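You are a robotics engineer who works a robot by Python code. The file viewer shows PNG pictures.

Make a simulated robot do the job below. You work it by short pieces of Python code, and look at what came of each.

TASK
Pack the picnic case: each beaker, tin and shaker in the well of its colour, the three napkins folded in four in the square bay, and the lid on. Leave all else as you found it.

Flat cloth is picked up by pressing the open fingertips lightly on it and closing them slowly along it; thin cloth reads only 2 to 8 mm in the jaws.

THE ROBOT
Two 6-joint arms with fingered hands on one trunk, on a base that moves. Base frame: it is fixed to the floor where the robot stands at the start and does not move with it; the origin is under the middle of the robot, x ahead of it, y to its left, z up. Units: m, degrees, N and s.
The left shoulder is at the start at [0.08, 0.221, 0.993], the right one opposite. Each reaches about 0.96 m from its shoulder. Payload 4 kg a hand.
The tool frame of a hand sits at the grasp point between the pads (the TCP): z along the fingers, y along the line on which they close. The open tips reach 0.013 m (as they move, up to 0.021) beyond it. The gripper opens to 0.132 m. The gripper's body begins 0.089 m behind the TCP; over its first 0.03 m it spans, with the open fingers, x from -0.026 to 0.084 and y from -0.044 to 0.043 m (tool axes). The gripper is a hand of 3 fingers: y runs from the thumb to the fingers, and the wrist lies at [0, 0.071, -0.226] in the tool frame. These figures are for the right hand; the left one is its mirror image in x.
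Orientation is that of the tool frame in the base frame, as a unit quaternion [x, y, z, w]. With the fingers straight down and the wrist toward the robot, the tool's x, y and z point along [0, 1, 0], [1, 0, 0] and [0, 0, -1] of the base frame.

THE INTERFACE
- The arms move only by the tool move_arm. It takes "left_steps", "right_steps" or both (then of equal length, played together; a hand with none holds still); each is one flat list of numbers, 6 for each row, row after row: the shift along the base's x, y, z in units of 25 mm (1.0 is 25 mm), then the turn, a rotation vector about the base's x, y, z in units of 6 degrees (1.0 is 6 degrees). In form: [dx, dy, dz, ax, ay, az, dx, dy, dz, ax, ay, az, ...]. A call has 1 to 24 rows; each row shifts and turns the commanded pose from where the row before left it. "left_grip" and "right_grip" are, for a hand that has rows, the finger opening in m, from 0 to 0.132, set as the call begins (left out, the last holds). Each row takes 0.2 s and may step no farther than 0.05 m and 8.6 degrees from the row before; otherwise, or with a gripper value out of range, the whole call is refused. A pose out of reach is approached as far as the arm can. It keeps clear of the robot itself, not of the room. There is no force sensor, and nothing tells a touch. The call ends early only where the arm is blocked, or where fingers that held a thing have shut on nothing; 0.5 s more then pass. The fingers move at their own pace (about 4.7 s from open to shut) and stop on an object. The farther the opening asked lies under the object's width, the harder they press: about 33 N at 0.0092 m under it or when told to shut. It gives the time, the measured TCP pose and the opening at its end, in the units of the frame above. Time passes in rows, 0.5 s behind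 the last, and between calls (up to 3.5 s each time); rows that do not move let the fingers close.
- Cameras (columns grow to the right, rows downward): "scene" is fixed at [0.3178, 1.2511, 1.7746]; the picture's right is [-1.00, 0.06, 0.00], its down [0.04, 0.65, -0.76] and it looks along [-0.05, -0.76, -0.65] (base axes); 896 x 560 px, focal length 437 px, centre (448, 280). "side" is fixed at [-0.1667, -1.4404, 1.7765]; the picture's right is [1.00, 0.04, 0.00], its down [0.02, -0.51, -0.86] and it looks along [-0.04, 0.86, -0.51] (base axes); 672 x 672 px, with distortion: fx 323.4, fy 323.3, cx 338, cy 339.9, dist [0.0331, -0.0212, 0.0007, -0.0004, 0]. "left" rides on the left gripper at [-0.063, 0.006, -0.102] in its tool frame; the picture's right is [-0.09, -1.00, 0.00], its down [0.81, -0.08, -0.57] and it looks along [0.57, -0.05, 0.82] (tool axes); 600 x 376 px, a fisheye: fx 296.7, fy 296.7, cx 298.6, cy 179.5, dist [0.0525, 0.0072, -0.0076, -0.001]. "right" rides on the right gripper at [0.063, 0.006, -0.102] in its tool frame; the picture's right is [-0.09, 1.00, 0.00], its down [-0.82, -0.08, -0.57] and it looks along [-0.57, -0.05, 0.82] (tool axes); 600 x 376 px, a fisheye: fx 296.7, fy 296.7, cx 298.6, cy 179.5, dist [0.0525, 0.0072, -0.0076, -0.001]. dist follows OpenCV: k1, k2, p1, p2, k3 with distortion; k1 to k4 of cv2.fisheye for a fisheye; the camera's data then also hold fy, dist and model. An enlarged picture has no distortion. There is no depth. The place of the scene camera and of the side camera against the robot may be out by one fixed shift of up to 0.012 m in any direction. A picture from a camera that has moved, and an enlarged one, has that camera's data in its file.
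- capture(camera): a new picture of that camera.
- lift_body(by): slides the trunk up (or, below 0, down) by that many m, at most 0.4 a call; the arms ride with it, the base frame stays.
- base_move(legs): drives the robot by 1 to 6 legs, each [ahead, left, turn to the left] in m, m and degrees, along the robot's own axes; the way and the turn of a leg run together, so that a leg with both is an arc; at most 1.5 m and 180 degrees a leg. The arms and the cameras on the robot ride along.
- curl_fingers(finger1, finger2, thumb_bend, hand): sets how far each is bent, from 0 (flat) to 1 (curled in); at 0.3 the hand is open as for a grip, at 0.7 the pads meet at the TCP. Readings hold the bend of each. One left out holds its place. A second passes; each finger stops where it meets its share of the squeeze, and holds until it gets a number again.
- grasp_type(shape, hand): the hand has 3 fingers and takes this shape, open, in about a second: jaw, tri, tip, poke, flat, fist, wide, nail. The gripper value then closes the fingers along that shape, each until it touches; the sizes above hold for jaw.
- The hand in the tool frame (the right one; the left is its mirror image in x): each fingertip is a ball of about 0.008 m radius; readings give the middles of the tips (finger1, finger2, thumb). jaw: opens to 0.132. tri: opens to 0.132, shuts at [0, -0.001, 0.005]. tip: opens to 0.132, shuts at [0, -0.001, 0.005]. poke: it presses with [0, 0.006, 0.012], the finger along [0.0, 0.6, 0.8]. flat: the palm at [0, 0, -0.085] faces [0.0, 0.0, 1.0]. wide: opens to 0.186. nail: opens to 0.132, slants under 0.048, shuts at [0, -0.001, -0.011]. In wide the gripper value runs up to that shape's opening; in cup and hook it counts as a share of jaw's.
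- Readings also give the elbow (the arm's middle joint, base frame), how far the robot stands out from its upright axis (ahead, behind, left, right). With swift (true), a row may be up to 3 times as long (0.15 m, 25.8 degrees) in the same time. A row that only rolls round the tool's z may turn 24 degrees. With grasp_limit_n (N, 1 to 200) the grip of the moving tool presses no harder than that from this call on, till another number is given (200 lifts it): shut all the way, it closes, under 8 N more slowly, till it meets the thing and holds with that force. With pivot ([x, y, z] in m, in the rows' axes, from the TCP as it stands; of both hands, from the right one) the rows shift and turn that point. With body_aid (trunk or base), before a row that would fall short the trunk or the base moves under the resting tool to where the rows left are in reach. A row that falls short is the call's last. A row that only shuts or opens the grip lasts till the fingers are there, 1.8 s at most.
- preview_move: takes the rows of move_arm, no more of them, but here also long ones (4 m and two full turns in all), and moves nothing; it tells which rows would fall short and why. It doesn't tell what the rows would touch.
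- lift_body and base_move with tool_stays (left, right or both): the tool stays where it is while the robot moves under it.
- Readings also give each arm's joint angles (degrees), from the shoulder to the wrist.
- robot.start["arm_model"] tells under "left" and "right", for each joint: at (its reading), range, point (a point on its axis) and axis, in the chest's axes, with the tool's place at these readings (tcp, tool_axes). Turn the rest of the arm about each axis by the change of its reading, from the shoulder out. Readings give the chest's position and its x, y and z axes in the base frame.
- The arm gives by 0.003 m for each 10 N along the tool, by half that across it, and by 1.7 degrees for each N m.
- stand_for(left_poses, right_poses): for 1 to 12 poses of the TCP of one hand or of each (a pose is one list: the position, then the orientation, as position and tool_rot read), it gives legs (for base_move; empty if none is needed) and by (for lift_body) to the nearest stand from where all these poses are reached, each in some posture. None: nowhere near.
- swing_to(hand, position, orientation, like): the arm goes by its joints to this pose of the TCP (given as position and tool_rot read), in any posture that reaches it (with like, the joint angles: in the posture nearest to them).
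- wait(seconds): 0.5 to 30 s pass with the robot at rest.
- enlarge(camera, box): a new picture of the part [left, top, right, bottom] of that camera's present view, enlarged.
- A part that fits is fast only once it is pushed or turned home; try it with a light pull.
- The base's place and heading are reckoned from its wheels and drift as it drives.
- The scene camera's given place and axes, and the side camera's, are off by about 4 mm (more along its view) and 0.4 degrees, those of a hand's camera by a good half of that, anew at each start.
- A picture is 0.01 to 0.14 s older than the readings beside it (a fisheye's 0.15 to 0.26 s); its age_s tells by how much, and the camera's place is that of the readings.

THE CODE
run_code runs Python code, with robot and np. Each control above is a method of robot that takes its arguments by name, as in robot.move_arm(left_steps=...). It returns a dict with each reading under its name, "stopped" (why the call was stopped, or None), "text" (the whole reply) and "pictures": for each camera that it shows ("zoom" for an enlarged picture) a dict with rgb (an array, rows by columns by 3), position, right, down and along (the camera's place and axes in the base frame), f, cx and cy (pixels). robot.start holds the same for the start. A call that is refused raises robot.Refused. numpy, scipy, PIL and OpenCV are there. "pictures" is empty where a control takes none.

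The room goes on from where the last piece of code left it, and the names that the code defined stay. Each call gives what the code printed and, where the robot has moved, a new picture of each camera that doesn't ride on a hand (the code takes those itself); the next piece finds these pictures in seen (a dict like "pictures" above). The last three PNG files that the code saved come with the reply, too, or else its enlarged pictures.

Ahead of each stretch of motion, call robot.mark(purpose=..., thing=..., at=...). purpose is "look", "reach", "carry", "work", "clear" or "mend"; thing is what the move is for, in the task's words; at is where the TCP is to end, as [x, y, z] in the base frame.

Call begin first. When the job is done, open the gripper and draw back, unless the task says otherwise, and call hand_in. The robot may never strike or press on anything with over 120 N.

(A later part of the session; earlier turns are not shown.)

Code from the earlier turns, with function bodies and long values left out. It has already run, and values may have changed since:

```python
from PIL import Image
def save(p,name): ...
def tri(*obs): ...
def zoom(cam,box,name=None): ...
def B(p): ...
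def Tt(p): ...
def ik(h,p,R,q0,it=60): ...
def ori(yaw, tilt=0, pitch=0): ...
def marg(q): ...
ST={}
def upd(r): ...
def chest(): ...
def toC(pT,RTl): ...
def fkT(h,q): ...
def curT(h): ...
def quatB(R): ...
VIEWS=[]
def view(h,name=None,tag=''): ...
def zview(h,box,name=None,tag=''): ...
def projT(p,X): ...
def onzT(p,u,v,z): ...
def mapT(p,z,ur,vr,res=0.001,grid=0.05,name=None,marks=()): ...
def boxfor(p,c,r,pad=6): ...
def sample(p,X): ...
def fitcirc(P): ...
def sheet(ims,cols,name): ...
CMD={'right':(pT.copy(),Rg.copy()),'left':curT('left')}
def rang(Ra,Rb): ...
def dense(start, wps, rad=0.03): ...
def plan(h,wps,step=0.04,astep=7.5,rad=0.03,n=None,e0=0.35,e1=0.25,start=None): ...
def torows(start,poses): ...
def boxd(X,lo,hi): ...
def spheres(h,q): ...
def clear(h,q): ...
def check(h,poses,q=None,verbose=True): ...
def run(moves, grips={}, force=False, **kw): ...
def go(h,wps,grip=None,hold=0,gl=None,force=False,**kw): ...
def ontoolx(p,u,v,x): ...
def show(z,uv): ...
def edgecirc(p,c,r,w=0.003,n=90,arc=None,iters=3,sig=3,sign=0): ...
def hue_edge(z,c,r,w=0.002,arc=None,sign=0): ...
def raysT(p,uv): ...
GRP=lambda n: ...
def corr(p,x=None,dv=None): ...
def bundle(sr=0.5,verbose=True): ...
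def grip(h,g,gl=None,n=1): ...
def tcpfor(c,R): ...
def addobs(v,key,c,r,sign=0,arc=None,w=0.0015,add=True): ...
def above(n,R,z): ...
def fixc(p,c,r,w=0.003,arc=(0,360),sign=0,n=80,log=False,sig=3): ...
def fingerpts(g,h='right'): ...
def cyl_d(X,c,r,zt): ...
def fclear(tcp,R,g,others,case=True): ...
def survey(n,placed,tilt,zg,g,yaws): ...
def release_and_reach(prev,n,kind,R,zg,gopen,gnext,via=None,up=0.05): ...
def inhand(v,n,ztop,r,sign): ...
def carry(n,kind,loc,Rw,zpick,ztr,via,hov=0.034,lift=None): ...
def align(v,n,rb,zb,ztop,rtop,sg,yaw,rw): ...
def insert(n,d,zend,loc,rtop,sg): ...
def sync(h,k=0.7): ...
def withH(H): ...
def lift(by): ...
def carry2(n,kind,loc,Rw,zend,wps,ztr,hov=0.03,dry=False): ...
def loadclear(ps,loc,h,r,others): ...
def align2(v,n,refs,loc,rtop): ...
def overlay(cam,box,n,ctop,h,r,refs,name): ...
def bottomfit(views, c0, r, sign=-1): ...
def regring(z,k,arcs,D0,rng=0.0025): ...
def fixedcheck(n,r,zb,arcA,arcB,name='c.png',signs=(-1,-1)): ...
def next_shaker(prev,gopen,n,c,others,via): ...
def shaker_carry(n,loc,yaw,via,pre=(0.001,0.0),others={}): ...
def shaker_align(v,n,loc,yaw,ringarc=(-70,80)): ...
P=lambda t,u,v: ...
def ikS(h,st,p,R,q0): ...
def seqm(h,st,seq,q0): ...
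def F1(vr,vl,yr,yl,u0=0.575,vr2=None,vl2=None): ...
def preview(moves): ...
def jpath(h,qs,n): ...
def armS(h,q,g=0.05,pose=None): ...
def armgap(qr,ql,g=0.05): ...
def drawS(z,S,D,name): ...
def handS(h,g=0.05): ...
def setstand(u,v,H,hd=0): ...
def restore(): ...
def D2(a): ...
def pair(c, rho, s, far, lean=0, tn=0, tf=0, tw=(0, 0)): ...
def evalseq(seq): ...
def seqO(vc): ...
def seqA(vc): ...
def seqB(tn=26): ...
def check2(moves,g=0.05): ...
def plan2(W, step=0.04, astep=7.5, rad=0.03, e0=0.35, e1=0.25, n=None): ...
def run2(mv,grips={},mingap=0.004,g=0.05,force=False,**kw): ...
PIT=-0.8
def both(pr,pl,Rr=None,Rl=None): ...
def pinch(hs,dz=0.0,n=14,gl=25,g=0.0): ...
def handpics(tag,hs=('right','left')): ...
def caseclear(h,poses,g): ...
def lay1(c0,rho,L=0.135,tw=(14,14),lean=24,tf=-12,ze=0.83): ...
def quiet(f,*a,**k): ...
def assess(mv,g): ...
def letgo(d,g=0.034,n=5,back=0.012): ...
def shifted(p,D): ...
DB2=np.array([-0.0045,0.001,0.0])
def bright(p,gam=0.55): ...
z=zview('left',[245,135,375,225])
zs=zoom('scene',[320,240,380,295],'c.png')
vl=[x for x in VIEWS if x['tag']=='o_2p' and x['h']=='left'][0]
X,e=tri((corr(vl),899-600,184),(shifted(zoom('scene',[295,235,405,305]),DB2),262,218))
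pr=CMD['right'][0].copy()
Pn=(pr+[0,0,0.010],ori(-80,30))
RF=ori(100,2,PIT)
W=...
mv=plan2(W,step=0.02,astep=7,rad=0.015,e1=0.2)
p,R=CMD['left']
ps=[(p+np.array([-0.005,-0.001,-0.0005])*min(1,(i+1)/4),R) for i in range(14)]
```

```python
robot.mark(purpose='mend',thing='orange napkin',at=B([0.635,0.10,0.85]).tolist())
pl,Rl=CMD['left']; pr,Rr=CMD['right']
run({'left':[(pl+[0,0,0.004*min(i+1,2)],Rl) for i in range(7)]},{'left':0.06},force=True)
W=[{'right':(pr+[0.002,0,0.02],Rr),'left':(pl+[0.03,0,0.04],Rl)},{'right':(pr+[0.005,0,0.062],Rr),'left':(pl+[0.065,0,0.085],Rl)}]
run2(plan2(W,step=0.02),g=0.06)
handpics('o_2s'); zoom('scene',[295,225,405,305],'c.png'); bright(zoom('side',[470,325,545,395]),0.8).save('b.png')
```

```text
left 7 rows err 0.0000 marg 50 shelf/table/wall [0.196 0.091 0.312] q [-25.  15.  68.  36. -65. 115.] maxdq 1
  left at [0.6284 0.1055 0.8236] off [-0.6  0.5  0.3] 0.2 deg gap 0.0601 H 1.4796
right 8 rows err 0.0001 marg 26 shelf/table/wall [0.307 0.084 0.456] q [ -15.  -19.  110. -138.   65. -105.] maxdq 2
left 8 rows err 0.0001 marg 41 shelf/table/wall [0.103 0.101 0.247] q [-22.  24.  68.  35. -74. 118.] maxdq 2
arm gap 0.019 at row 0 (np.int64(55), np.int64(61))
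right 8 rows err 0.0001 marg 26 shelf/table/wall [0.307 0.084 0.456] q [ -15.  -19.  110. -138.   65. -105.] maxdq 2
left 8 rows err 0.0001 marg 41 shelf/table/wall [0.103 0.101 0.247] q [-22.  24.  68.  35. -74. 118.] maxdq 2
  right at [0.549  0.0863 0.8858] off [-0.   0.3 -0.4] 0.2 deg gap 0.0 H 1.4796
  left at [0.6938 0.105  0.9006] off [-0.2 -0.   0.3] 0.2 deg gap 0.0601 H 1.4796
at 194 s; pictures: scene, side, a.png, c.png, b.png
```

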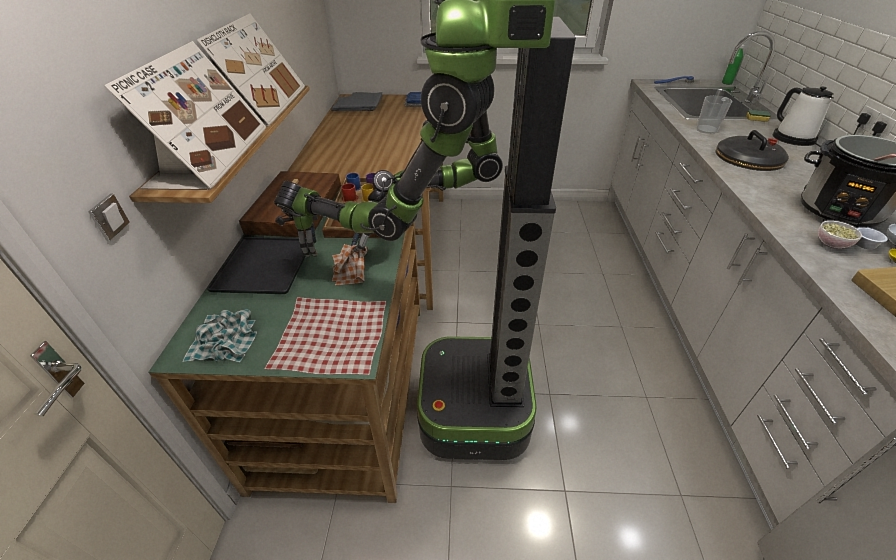

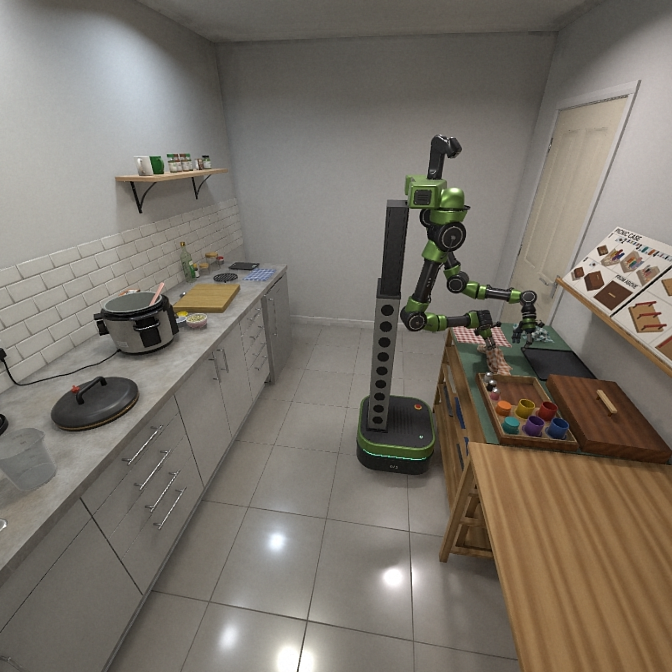

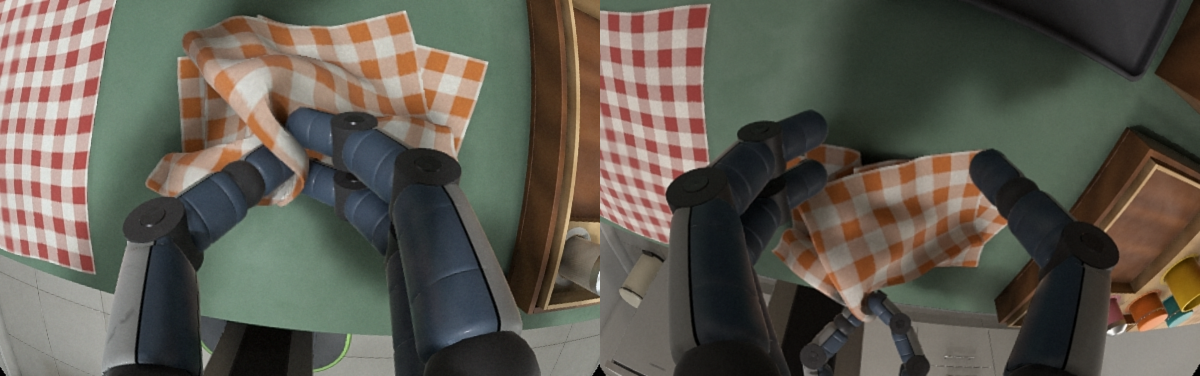

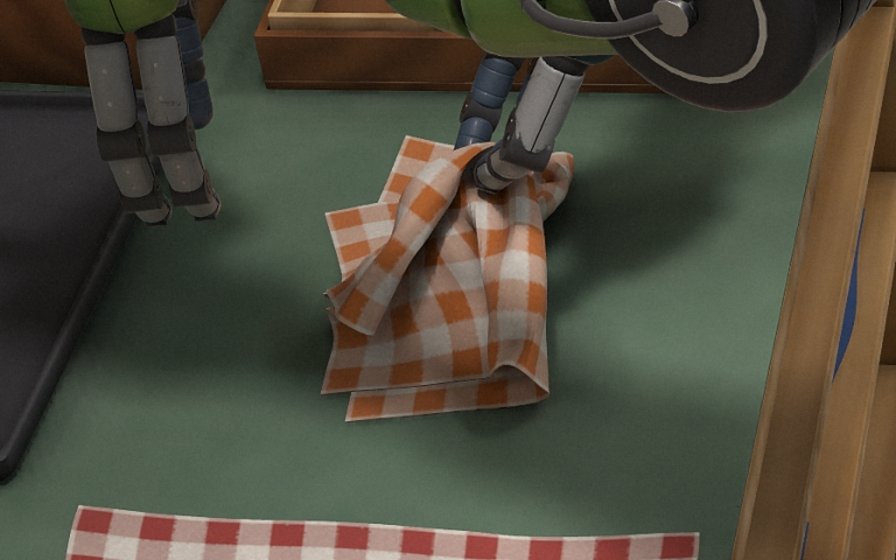

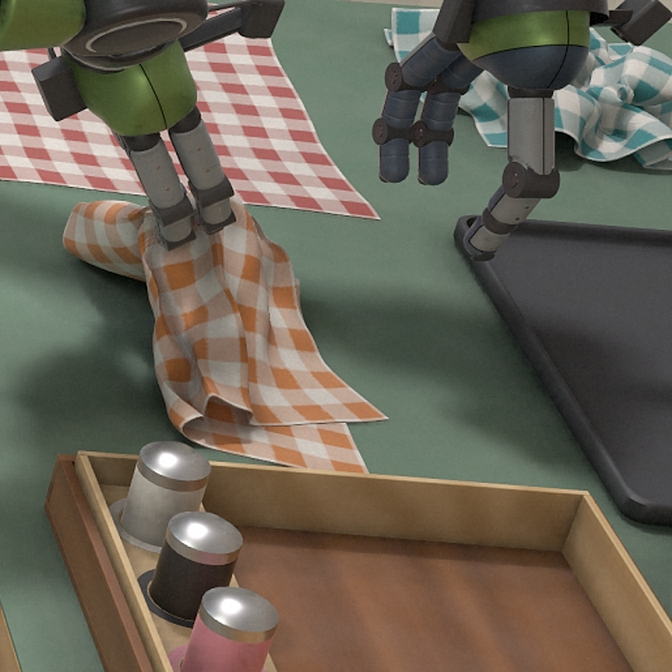

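```python
sync('right'); sync('left')
robot.mark(purpose='mend',thing='orange napkin',at=B([0.51,0.086,0.826]).tolist())
pr,Rr=CMD['right']; pl,Rl=CMD['left']
go('right',[((0.52,0.086,0.85),Rr),((0.505,0.086,0.828),Rr)],step=0.025)
grip('right',0.04)
W=[{'right':(np.array([0.485,0.083,0.865]),Rr),'left':(pl+[-0.01,0.04,0],ori(110,2))},{'right':(np.array([0.58,0.0,0.915]),ori(-125,8)),'left':(np.array([0.63,0.20,0.905]),ori(128,2))}]
run2(plan2(W,step=0.035),{'right':0.044,'left':0.044})
def tablepics(tag,ur,vr,box,res=0.0005,z=0.804):
    A=[view(h,None,tag) for h in ('right','left')]; sheet([Image.fromarray(a['rgb']) for a in A],2,'a.png')
    zs=zoom('scene',box,'c.png')
    Is=[mapT(corr(a),z,ur,vr,res=res) for a in A]+[mapT(shifted(zs,DB2),z,ur,vr,res=res)]; sheet(Is,3,'b.png'); return A,zs
A,zs=tablepics('o_m',(0.45,0.72),(-0.06,0.24),[305,235,395,300])
```

```text
right 6 rows err 0.0001 marg 26 shelf/table/wall [0.316 0.085 0.462] q [ -18.  -24.  104. -135.   54. -111.] maxdq 3
  right at [0.5051 0.0864 0.8279] off [ 0.1  0.4 -0.1] 0.1 deg gap 0.0 H 1.4796
  right gap 0.0414 [[0.0114, 0.0284, 0.0049], [-0.0119, 0.0272, 0.0046], [-0.0002, -0.03, 0.0045]] off [ 0.  -0.2  0.4]
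right 11 rows err 0.0000 marg 10 shelf/table/wall [0.242 0.096 0.391] q [  -5.  -10.  112. -154.   71.  -54.] maxdq 8
left 11 rows err 0.0001 marg 30 shelf/table/wall [0.11  0.172 0.251] q [-16.   4.  96.  26. -69. 142.] maxdq 5
arm gap 0.095 at row 8 (np.int64(39), np.int64(39))
right 11 rows err 0.0000 marg 10 shelf/table/wall [0.242 0.096 0.391] q [  -5.  -10.  112. -154.   71.  -54.] maxdq 8
left 11 rows err 0.0001 marg 30 shelf/table/wall [0.11  0.172 0.251] q [-16.   4.  96.  26. -69. 142.] maxdq 5
  right at [0.5803 0.0004 0.9154] off [0.3 0.4 0.4] 0.3 deg gap 0.0444 H 1.4796
  left at [0.6309 0.2004 0.9051] off [0.9 0.4 0.1] 0.1 deg gap 0.0433 H 1.4796
at 199 s; pictures: scene, side, a.png, c.png, b.png
```

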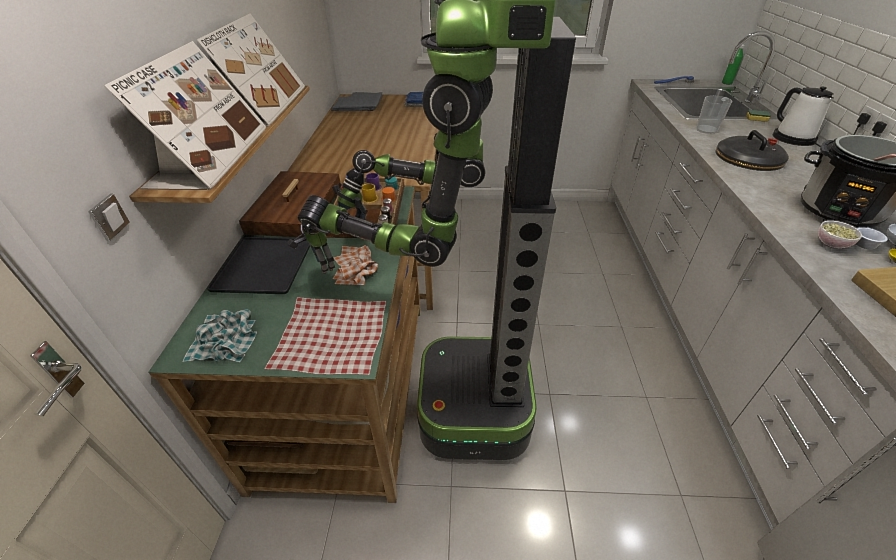

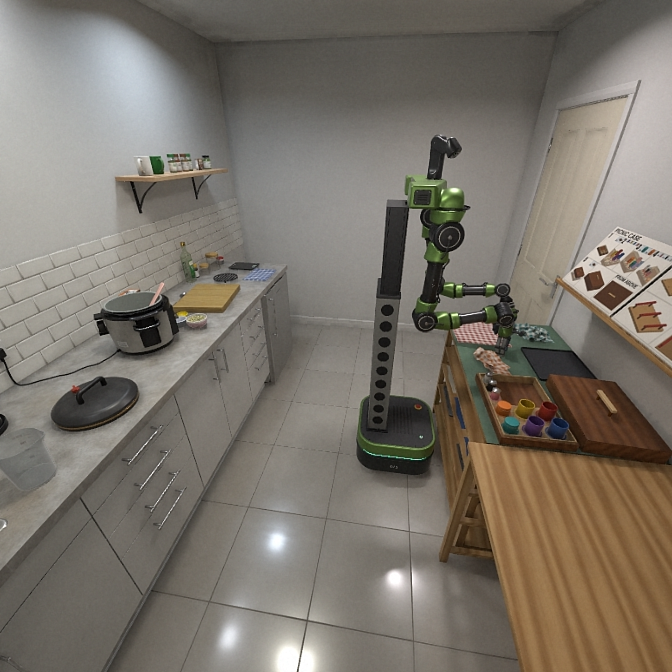

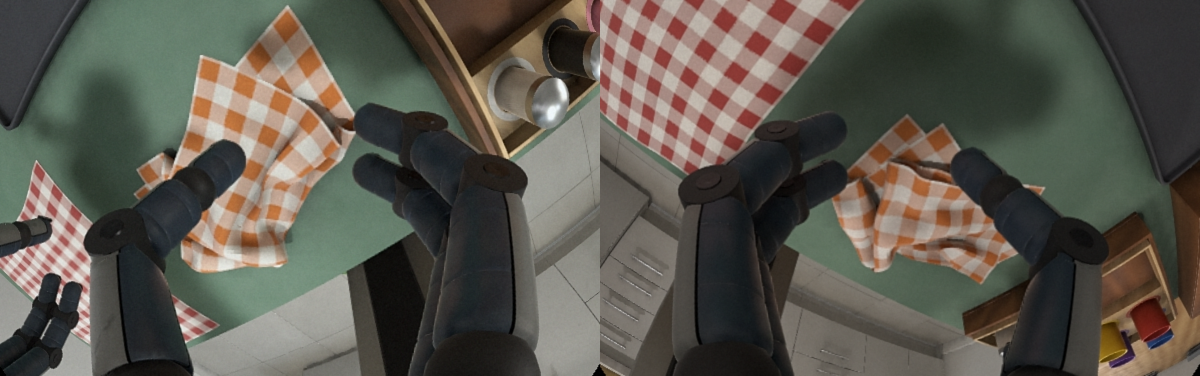

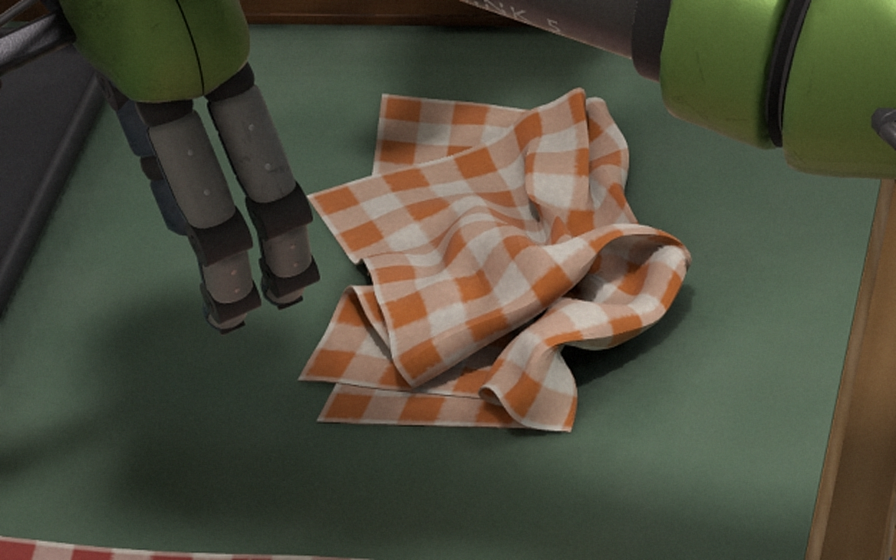

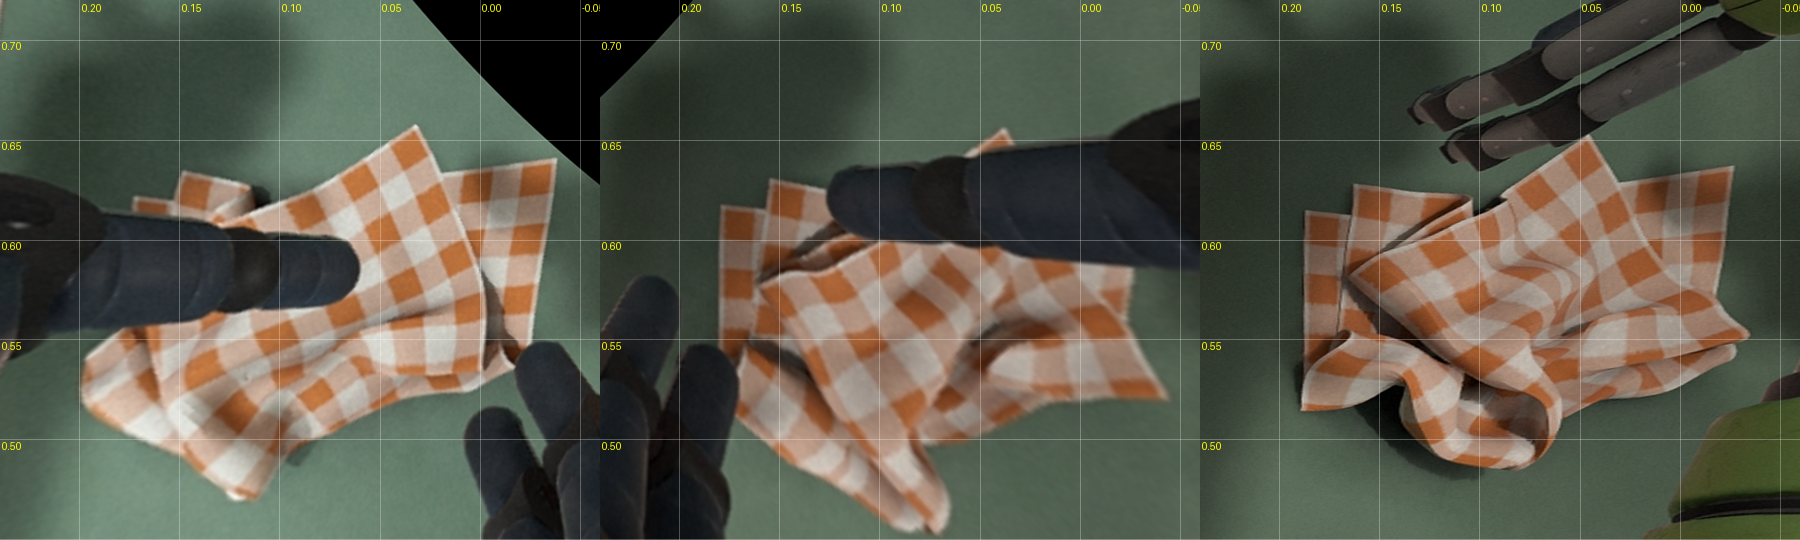

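```python
sync('right')
c=np.array([0.655,0.039,0])+0.040*D2(166); Rc=ori(-104,0,PIT)
robot.mark(purpose='mend',thing='orange napkin corner',at=B(c+[0,0,0.815]).tolist())
mv=plan2([{'right':(c+[0,0,0.85],Rc),'left':(np.array([0.63,0.225,0.905]),CMD['left'][1])},{'right':(c+[0,0,0.8146],Rc),'left':(np.array([0.63,0.225,0.905]),CMD['left'][1])}],step=0.025,rad=0.02,e1=0.15)
run2(mv,{'right':0.041})
v0_=view('right',None,'o_c')
pinch(['right'],n=10)
sheet([Image.fromarray(v0_['rgb']),Image.fromarray(view('right',None,'o_c')['rgb'])],2,'a.png'); zview('right',[190,40,410,260],'b.png'); zoom('scene',[305,235,395,300],'c.png');
```

```text
right 9 rows err 0.0001 marg 12 shelf/table/wall [0.208 0.087 0.33 ] q [  -7.    4.   81. -142.   72.  -76.] maxdq 6
left 9 rows err 0.0001 marg 31 shelf/table/wall [0.195 0.177 0.327] q [-13.   3.  97.  27. -71. 138.] maxdq 1
arm gap 0.071 at row 4 (np.int64(39), np.int64(34))
right 9 rows err 0.0001 marg 12 shelf/table/wall [0.208 0.087 0.33 ] q [  -7.    4.   81. -142.   72.  -76.] maxdq 6
left 9 rows err 0.0001 marg 31 shelf/table/wall [0.195 0.177 0.327] q [-13.   3.  97.  27. -71. 138.] maxdq 1
  right at [0.6162 0.0487 0.8154] off [-0.  -0.   0.8] 0.2 deg gap 0.042 H 1.4796
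  left at [0.6303 0.2255 0.9047] off [ 0.3  0.5 -0.3] 0.1 deg gap 0.0433 H 1.4796
right gap 0.0 [[0.0121, 0.0019, 0.0063], [-0.0118, 0.0023, 0.0059], [-0.0003, -0.0084, 0.0044]] [0.6162 0.0486 0.8161] off [ 0.  -0.1  1.5]
at 206 s; pictures: scene, side, a.png, b.png, c.png
```

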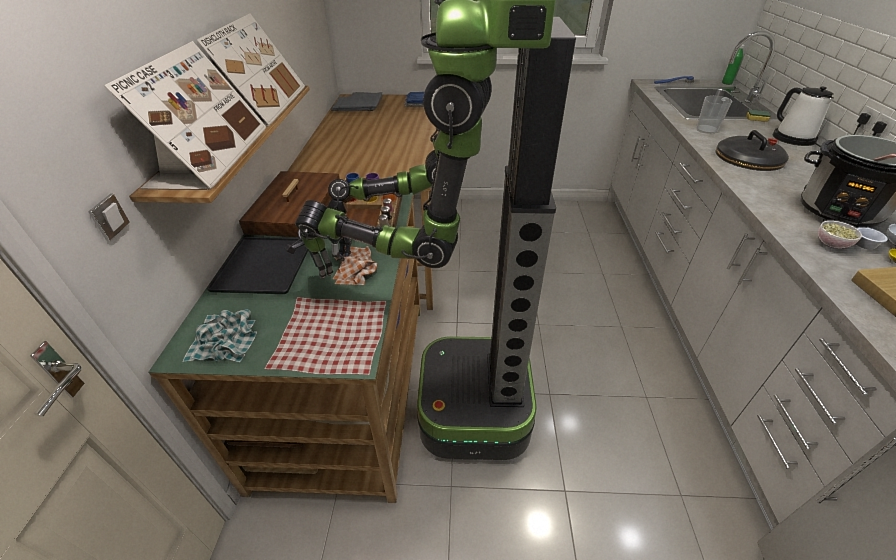

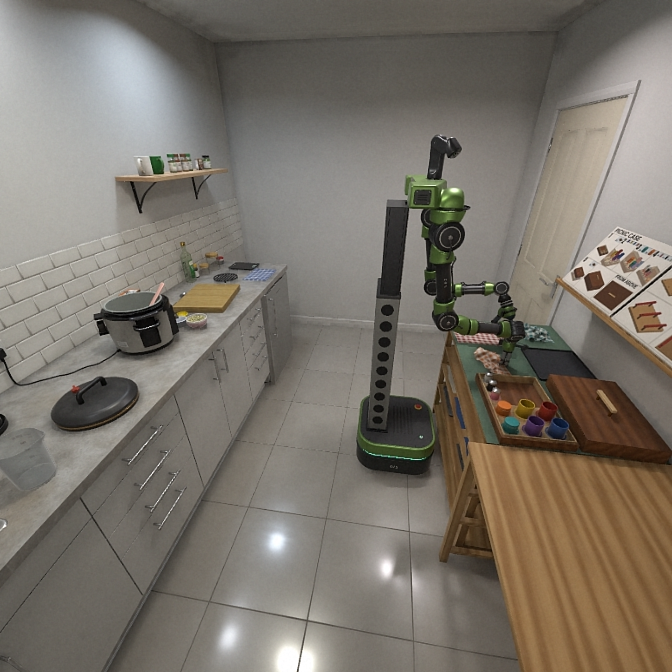

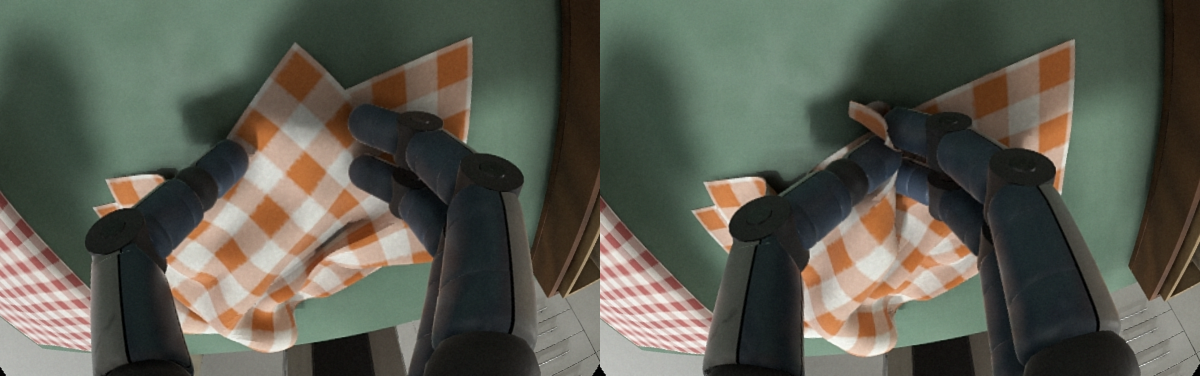

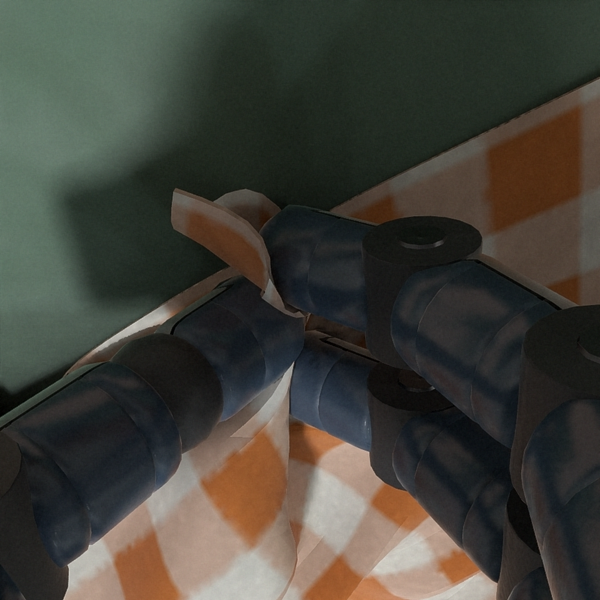

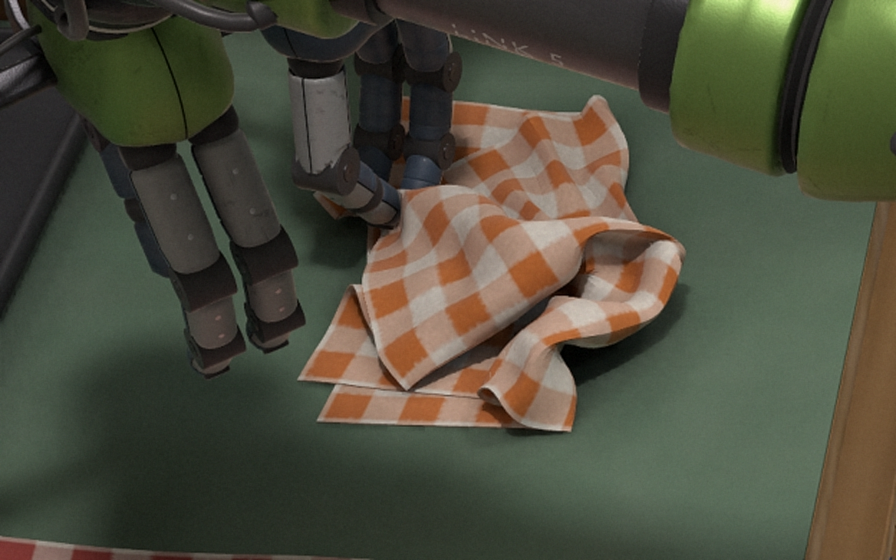

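```python
Rc2=ori(-104,8); RLc=ori(130,0,PIT)
mv=plan2([{'right':(CMD['right'][0]+[0,-0.01,0.04],Rc),'left':(np.array([0.625,0.21,0.90]),RLc)},{'right':(np.array([0.645,-0.03,0.895]),Rc2),'left':(np.array([0.605,0.15,0.875]),RLc)}],step=0.025)
print(caseclear('right',mv['right'],0.0)); run2(mv,g=0.044)
A,zs=tablepics('o_m2',(0.48,0.70),(-0.02,0.24),[305,235,395,300])
```

```text
(0.0086, 'table')
right 8 rows err 0.0001 marg 21 shelf/table/wall [0.196 0.096 0.317] q [   3.    2.   96. -142.   83.  -81.] maxdq 3
left 8 rows err 0.0001 marg 21 shelf/table/wall [0.199 0.147 0.329] q [-25.   3.  93.  18. -60. 151.] maxdq 3
arm gap 0.057 at row 4 (np.int64(39), np.int64(39))
right 8 rows err 0.0001 marg 21 shelf/table/wall [0.196 0.096 0.317] q [   3.    2.   96. -142.   83.  -81.] maxdq 3
left 8 rows err 0.0001 marg 21 shelf/table/wall [0.199 0.147 0.329] q [-25.   3.  93.  18. -60. 151.] maxdq 3
  right at [ 0.6447 -0.0301  0.8953] off [-0.3 -0.1  0.3] 0.1 deg gap 0.0 H 1.4796
  left at [0.605  0.1503 0.8748] off [ 0.   0.3 -0.2] 0.3 deg gap 0.0433 H 1.4796
at 208 s; pictures: scene, side, a.png, c.png, b.png
```

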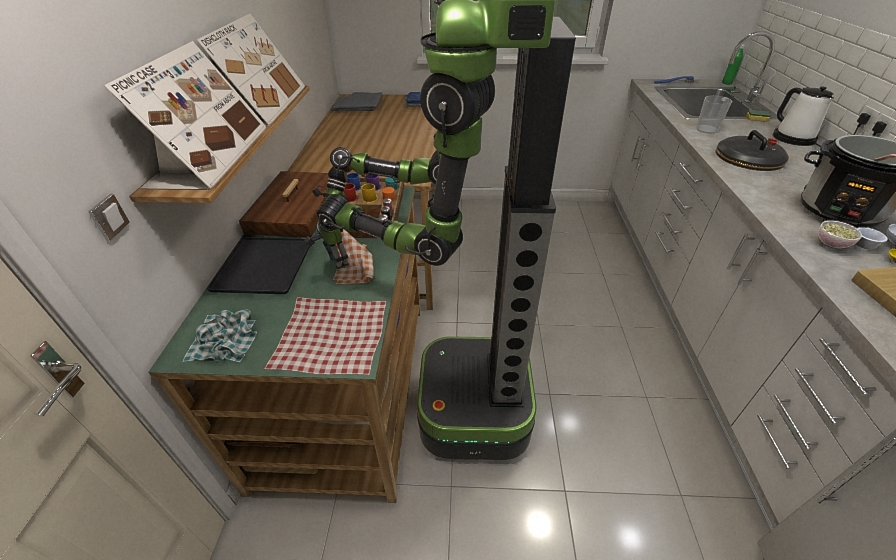

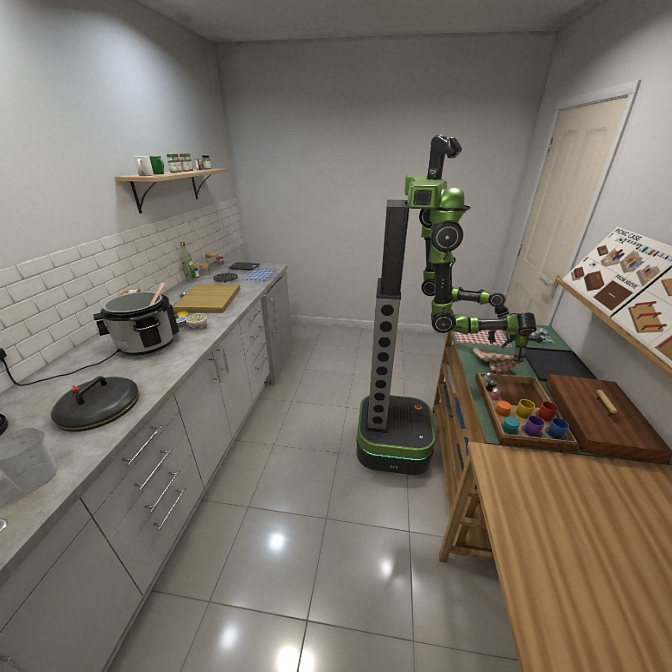

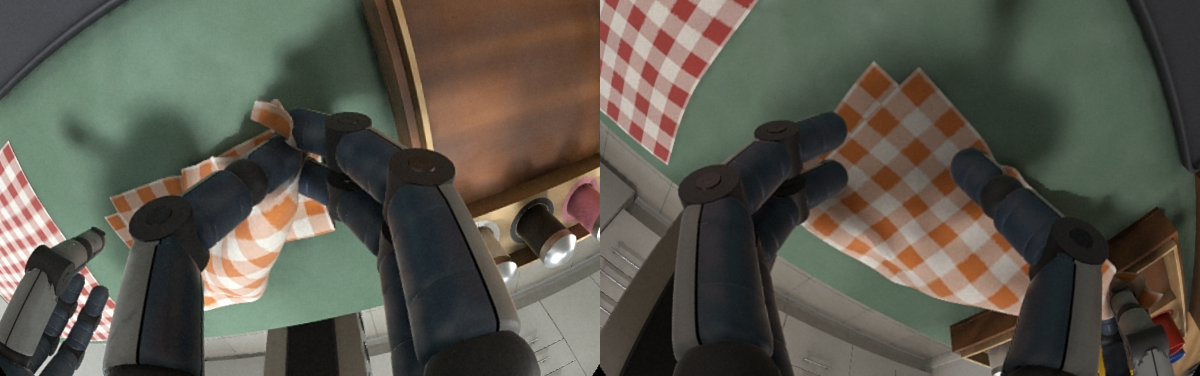

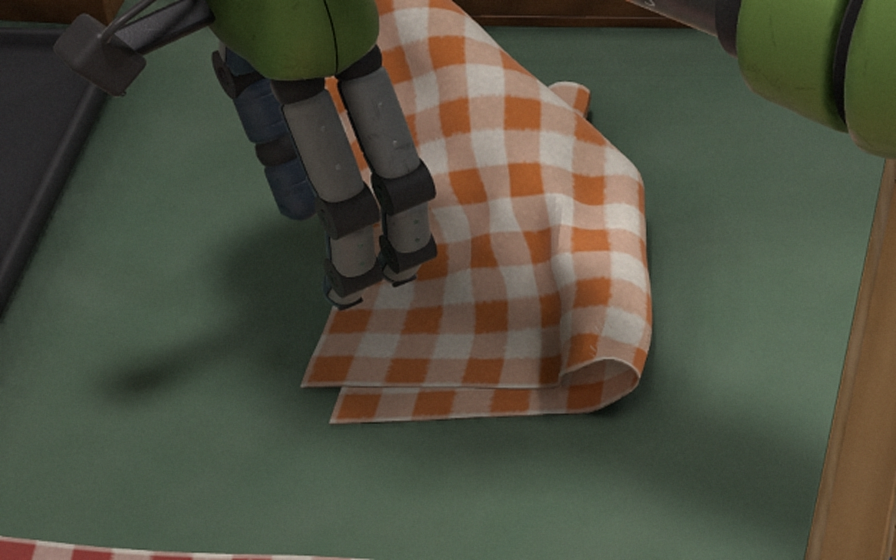

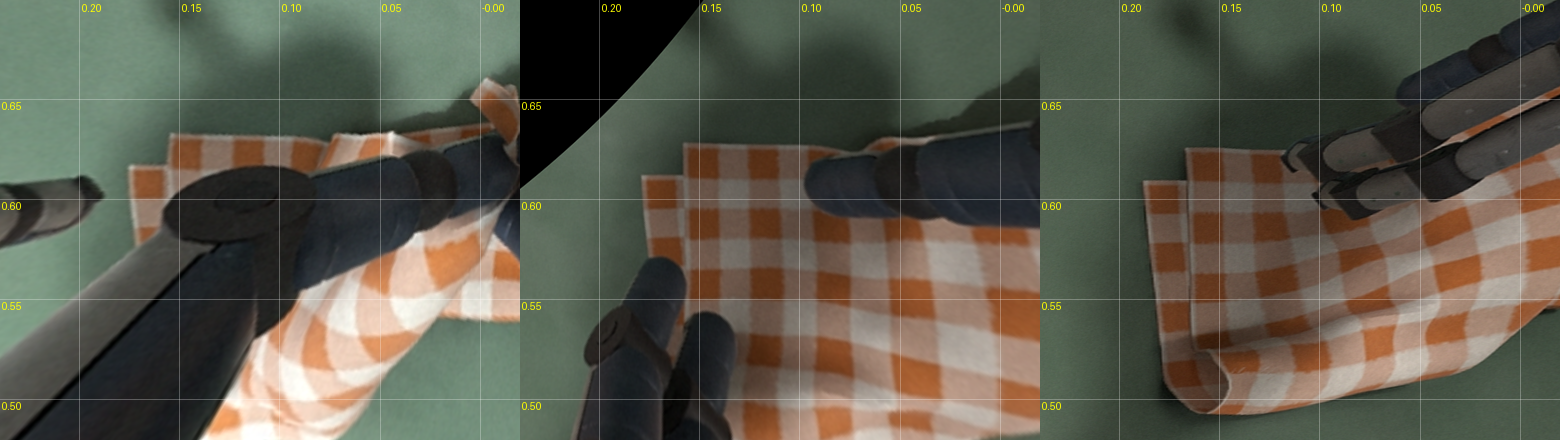

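```python
sync('left'); RLc=ori(133,0,PIT); c=np.array([0.597,0.125,0])
go('left',[(c+[0,0,0.845],RLc,0.015),(c+[0,0,0.8146],RLc)],grip=0.04,step=0.025,e1=0.15)
v0_=view('left',None,'o_c2')
pinch(['left'],n=10)
sheet([Image.fromarray(v0_['rgb']),Image.fromarray(view('left',None,'o_c2')['rgb'])],2,'a.png'); zview('left',[190,40,410,260],'b.png'); zoom('scene',[305,235,395,300],'c.png');
```

```text
left 6 rows err 0.0001 marg 15 shelf/table/wall [0.233 0.087 0.359] q [-30.   4.  81.  15. -48. 156.] maxdq 3
  left at [0.597  0.1247 0.8154] off [ 0.  -0.3  0.8] 0.4 deg gap 0.0403 H 1.4797
left gap 0.0 [[-0.0115, 0.0056, 0.0048], [0.0124, 0.0065, 0.0055], [-0.0002, -0.0093, 0.0047]] [0.5974 0.1246 0.8159] off [ 0.4 -0.4  1.3]
at 213 s; pictures: scene, side, a.png, b.png, c.png
```

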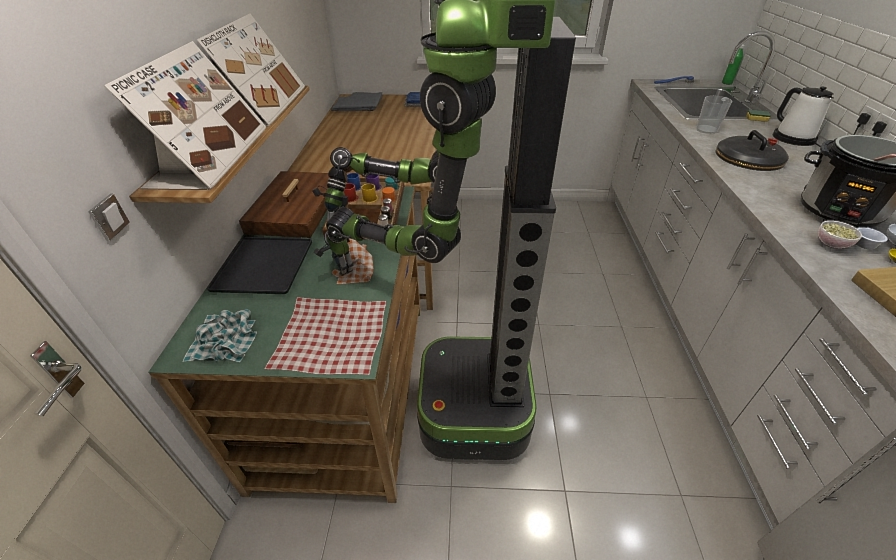

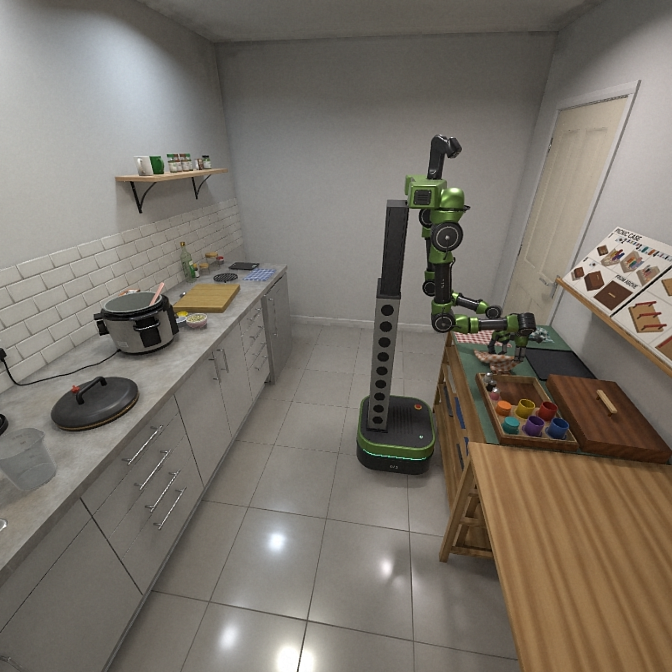

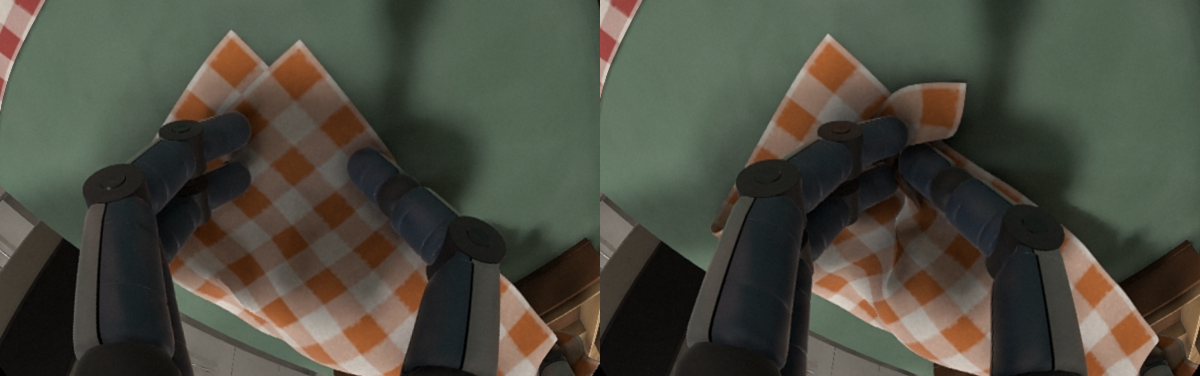

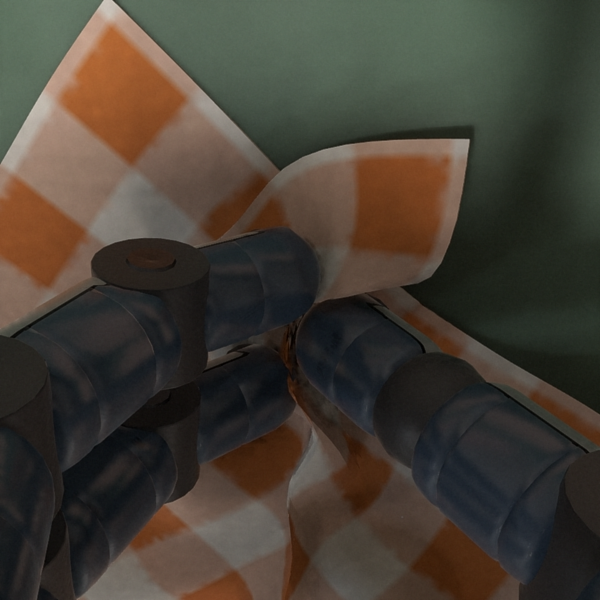

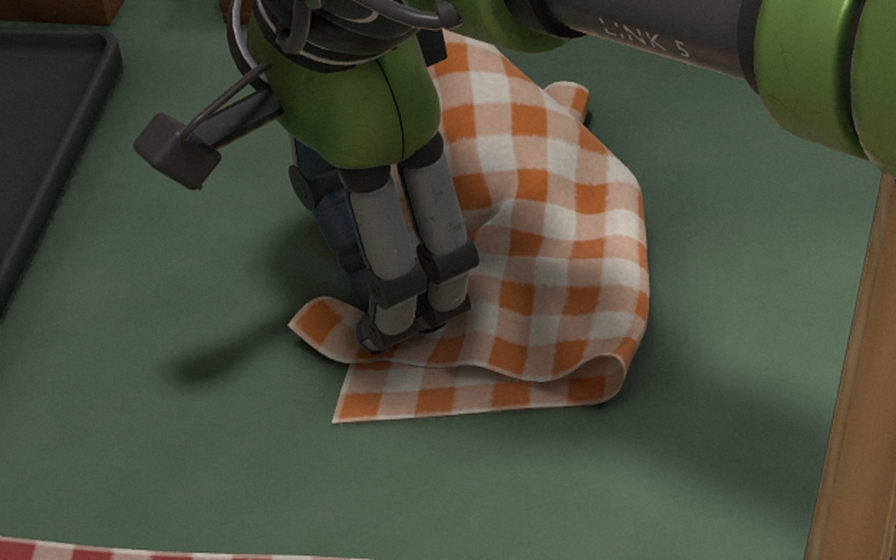

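```python
def sbs(u,vc,z,s,yaw,tilt,pitch=0):
    return {'right':(np.array([u,vc-s/2,z]),ori(-yaw,tilt,pitch)),'left':(np.array([u,vc+s/2,z]),ori(yaw,-tilt,pitch))}
robot.mark(purpose='mend',thing='orange napkin',at=B([0.68,-0.02,1.08]).tolist())
W=[{'right':(np.array([0.645,-0.03,0.91]),CMD['right'][1]),'left':(np.array([0.605,0.145,0.89]),ori(126,-8))},sbs(0.655,0.08,1.0,0.205,110,28),sbs(0.685,0.085,1.085,0.207,110,40)]
mv=plan2(W,step=0.03,rad=0.04); run2(mv,g=0.0)
A=[view(h,None,'o_hang') for h in ('right','left')]; sheet([Image.fromarray(a['rgb']) for a in A],2,'a.png')
zoom('scene',[270,170,410,300],'c.png'); zoom('side',[460,295,560,395],'b.png');
```

```text
right 12 rows err 0.0001 marg 6 shelf/table/wall [0.154 0.169 0.316] q [  -6.   -3.  126. -158.   73.  -75.] maxdq 5
left 12 rows err 0.0001 marg 17 shelf/table/wall [0.154 0.1   0.343] q [-27.   3. 120.   5. -68. 122.] maxdq 6
arm gap 0.061 at row 11 (np.int64(46), np.int64(46))
right 12 rows err 0.0001 marg 6 shelf/table/wall [0.154 0.169 0.316] q [  -6.   -3.  126. -158.   73.  -75.] maxdq 5
left 12 rows err 0.0001 marg 17 shelf/table/wall [0.154 0.1   0.343] q [-27.   3. 120.   5. -68. 122.] maxdq 6
  right at [ 0.6847 -0.0166  1.0863] off [-0.3  1.9  1.3] 0.2 deg gap 0.0 H 1.4796
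  left at [0.6852 0.1867 1.0861] off [ 0.2 -1.8  1.1] 0.2 deg gap 0.0 H 1.4796
at 218 s; pictures: scene, side, a.png, c.png, b.png
```

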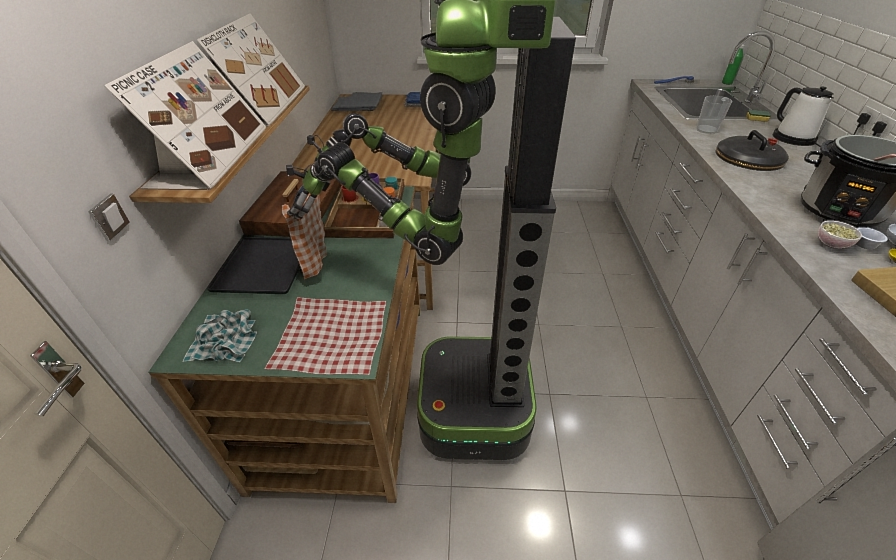

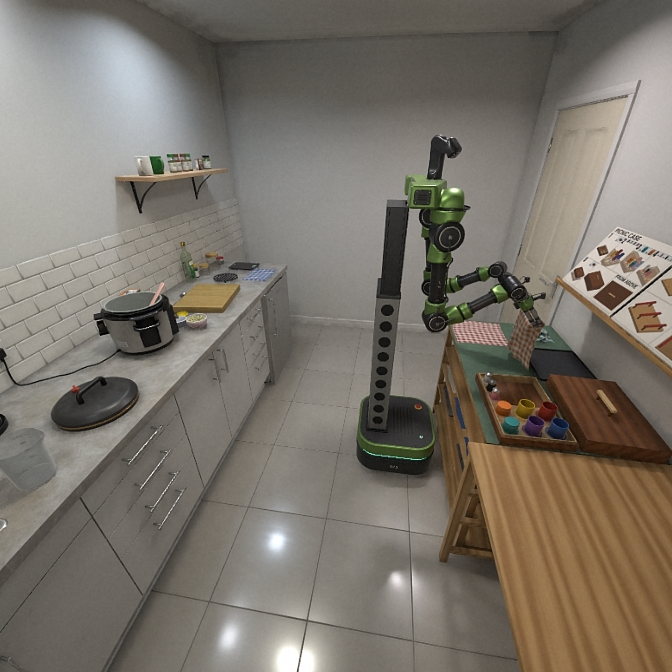

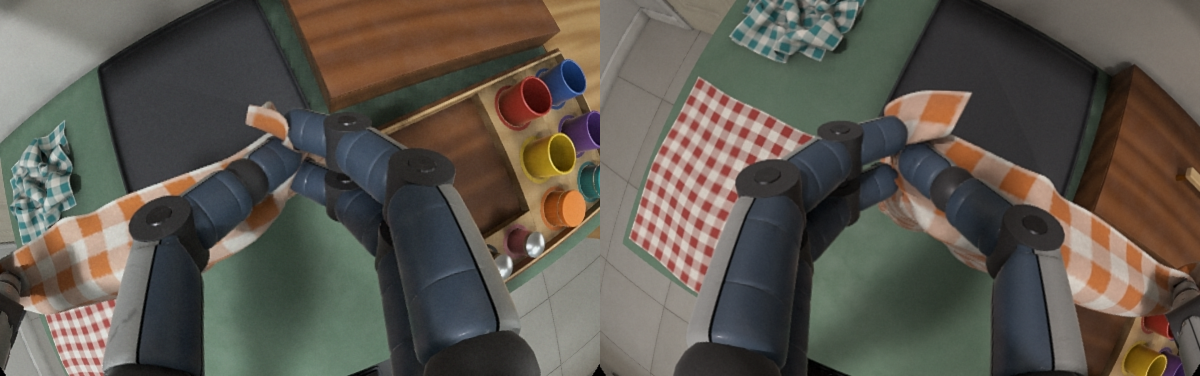

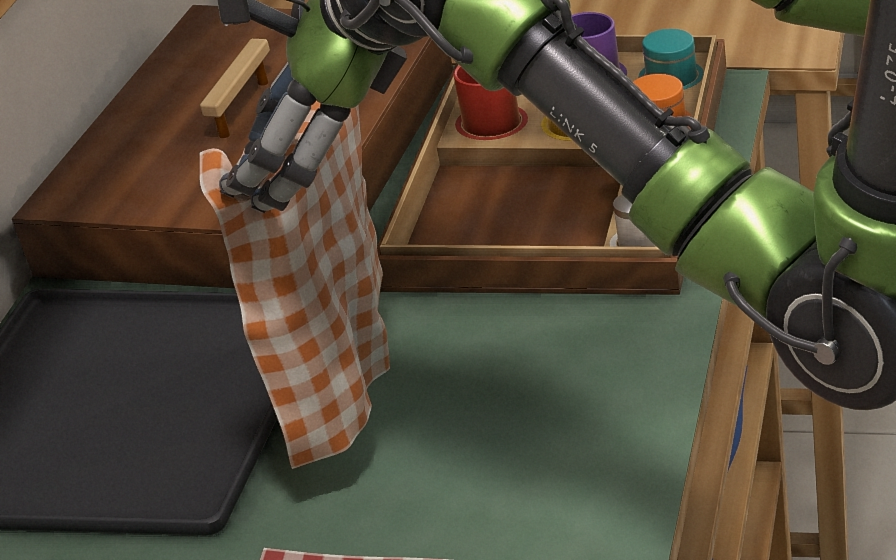

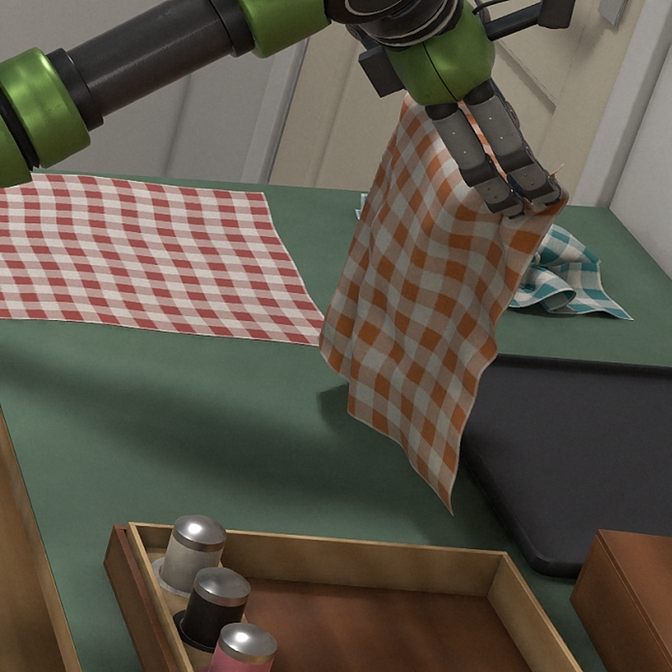

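```python
robot.mark(purpose='work',thing='orange napkin',at=B([0.51,-0.015,0.93]).tolist())
S2=0.203
W=[sbs(0.70,0.085,1.062,S2,106,40),sbs(0.64,0.085,1.025,S2,104,40),sbs(0.515,0.085,0.915,S2,100,36)]
mv=plan2(W,step=0.022,rad=0.03); run2(mv,g=0.0)
A,zs=tablepics('o_z1',(0.45,0.76),(-0.10,0.27),[295,215,405,305],res=0.0006,z=0.802)
```

```text
right 14 rows err 0.0001 marg 8 shelf/table/wall [0.148 0.165 0.337] q [  -3.  -33.  121. -139.   53. -105.] maxdq 4
left 14 rows err 0.0001 marg 27 shelf/table/wall [0.148 0.165 0.337] q [-39. -25. 117.   8. -41. 121.] maxdq 4
arm gap 0.063 at row 0 (np.int64(46), np.int64(46))
right 14 rows err 0.0001 marg 8 shelf/table/wall [0.148 0.165 0.337] q [  -3.  -33.  121. -139.   53. -105.] maxdq 4
left 14 rows err 0.0001 marg 27 shelf/table/wall [0.148 0.165 0.337] q [-39. -25. 117.   8. -41. 121.] maxdq 4
  right at [ 0.5142 -0.0153  0.9168] off [-0.8  1.2  1.8] 0.3 deg gap 0.0 H 1.4796
  left at [0.5162 0.1861 0.9171] off [ 1.2 -0.4  2.1] 0.4 deg gap 0.0 H 1.4796
at 223 s; pictures: scene, side, a.png, c.png, b.png
```

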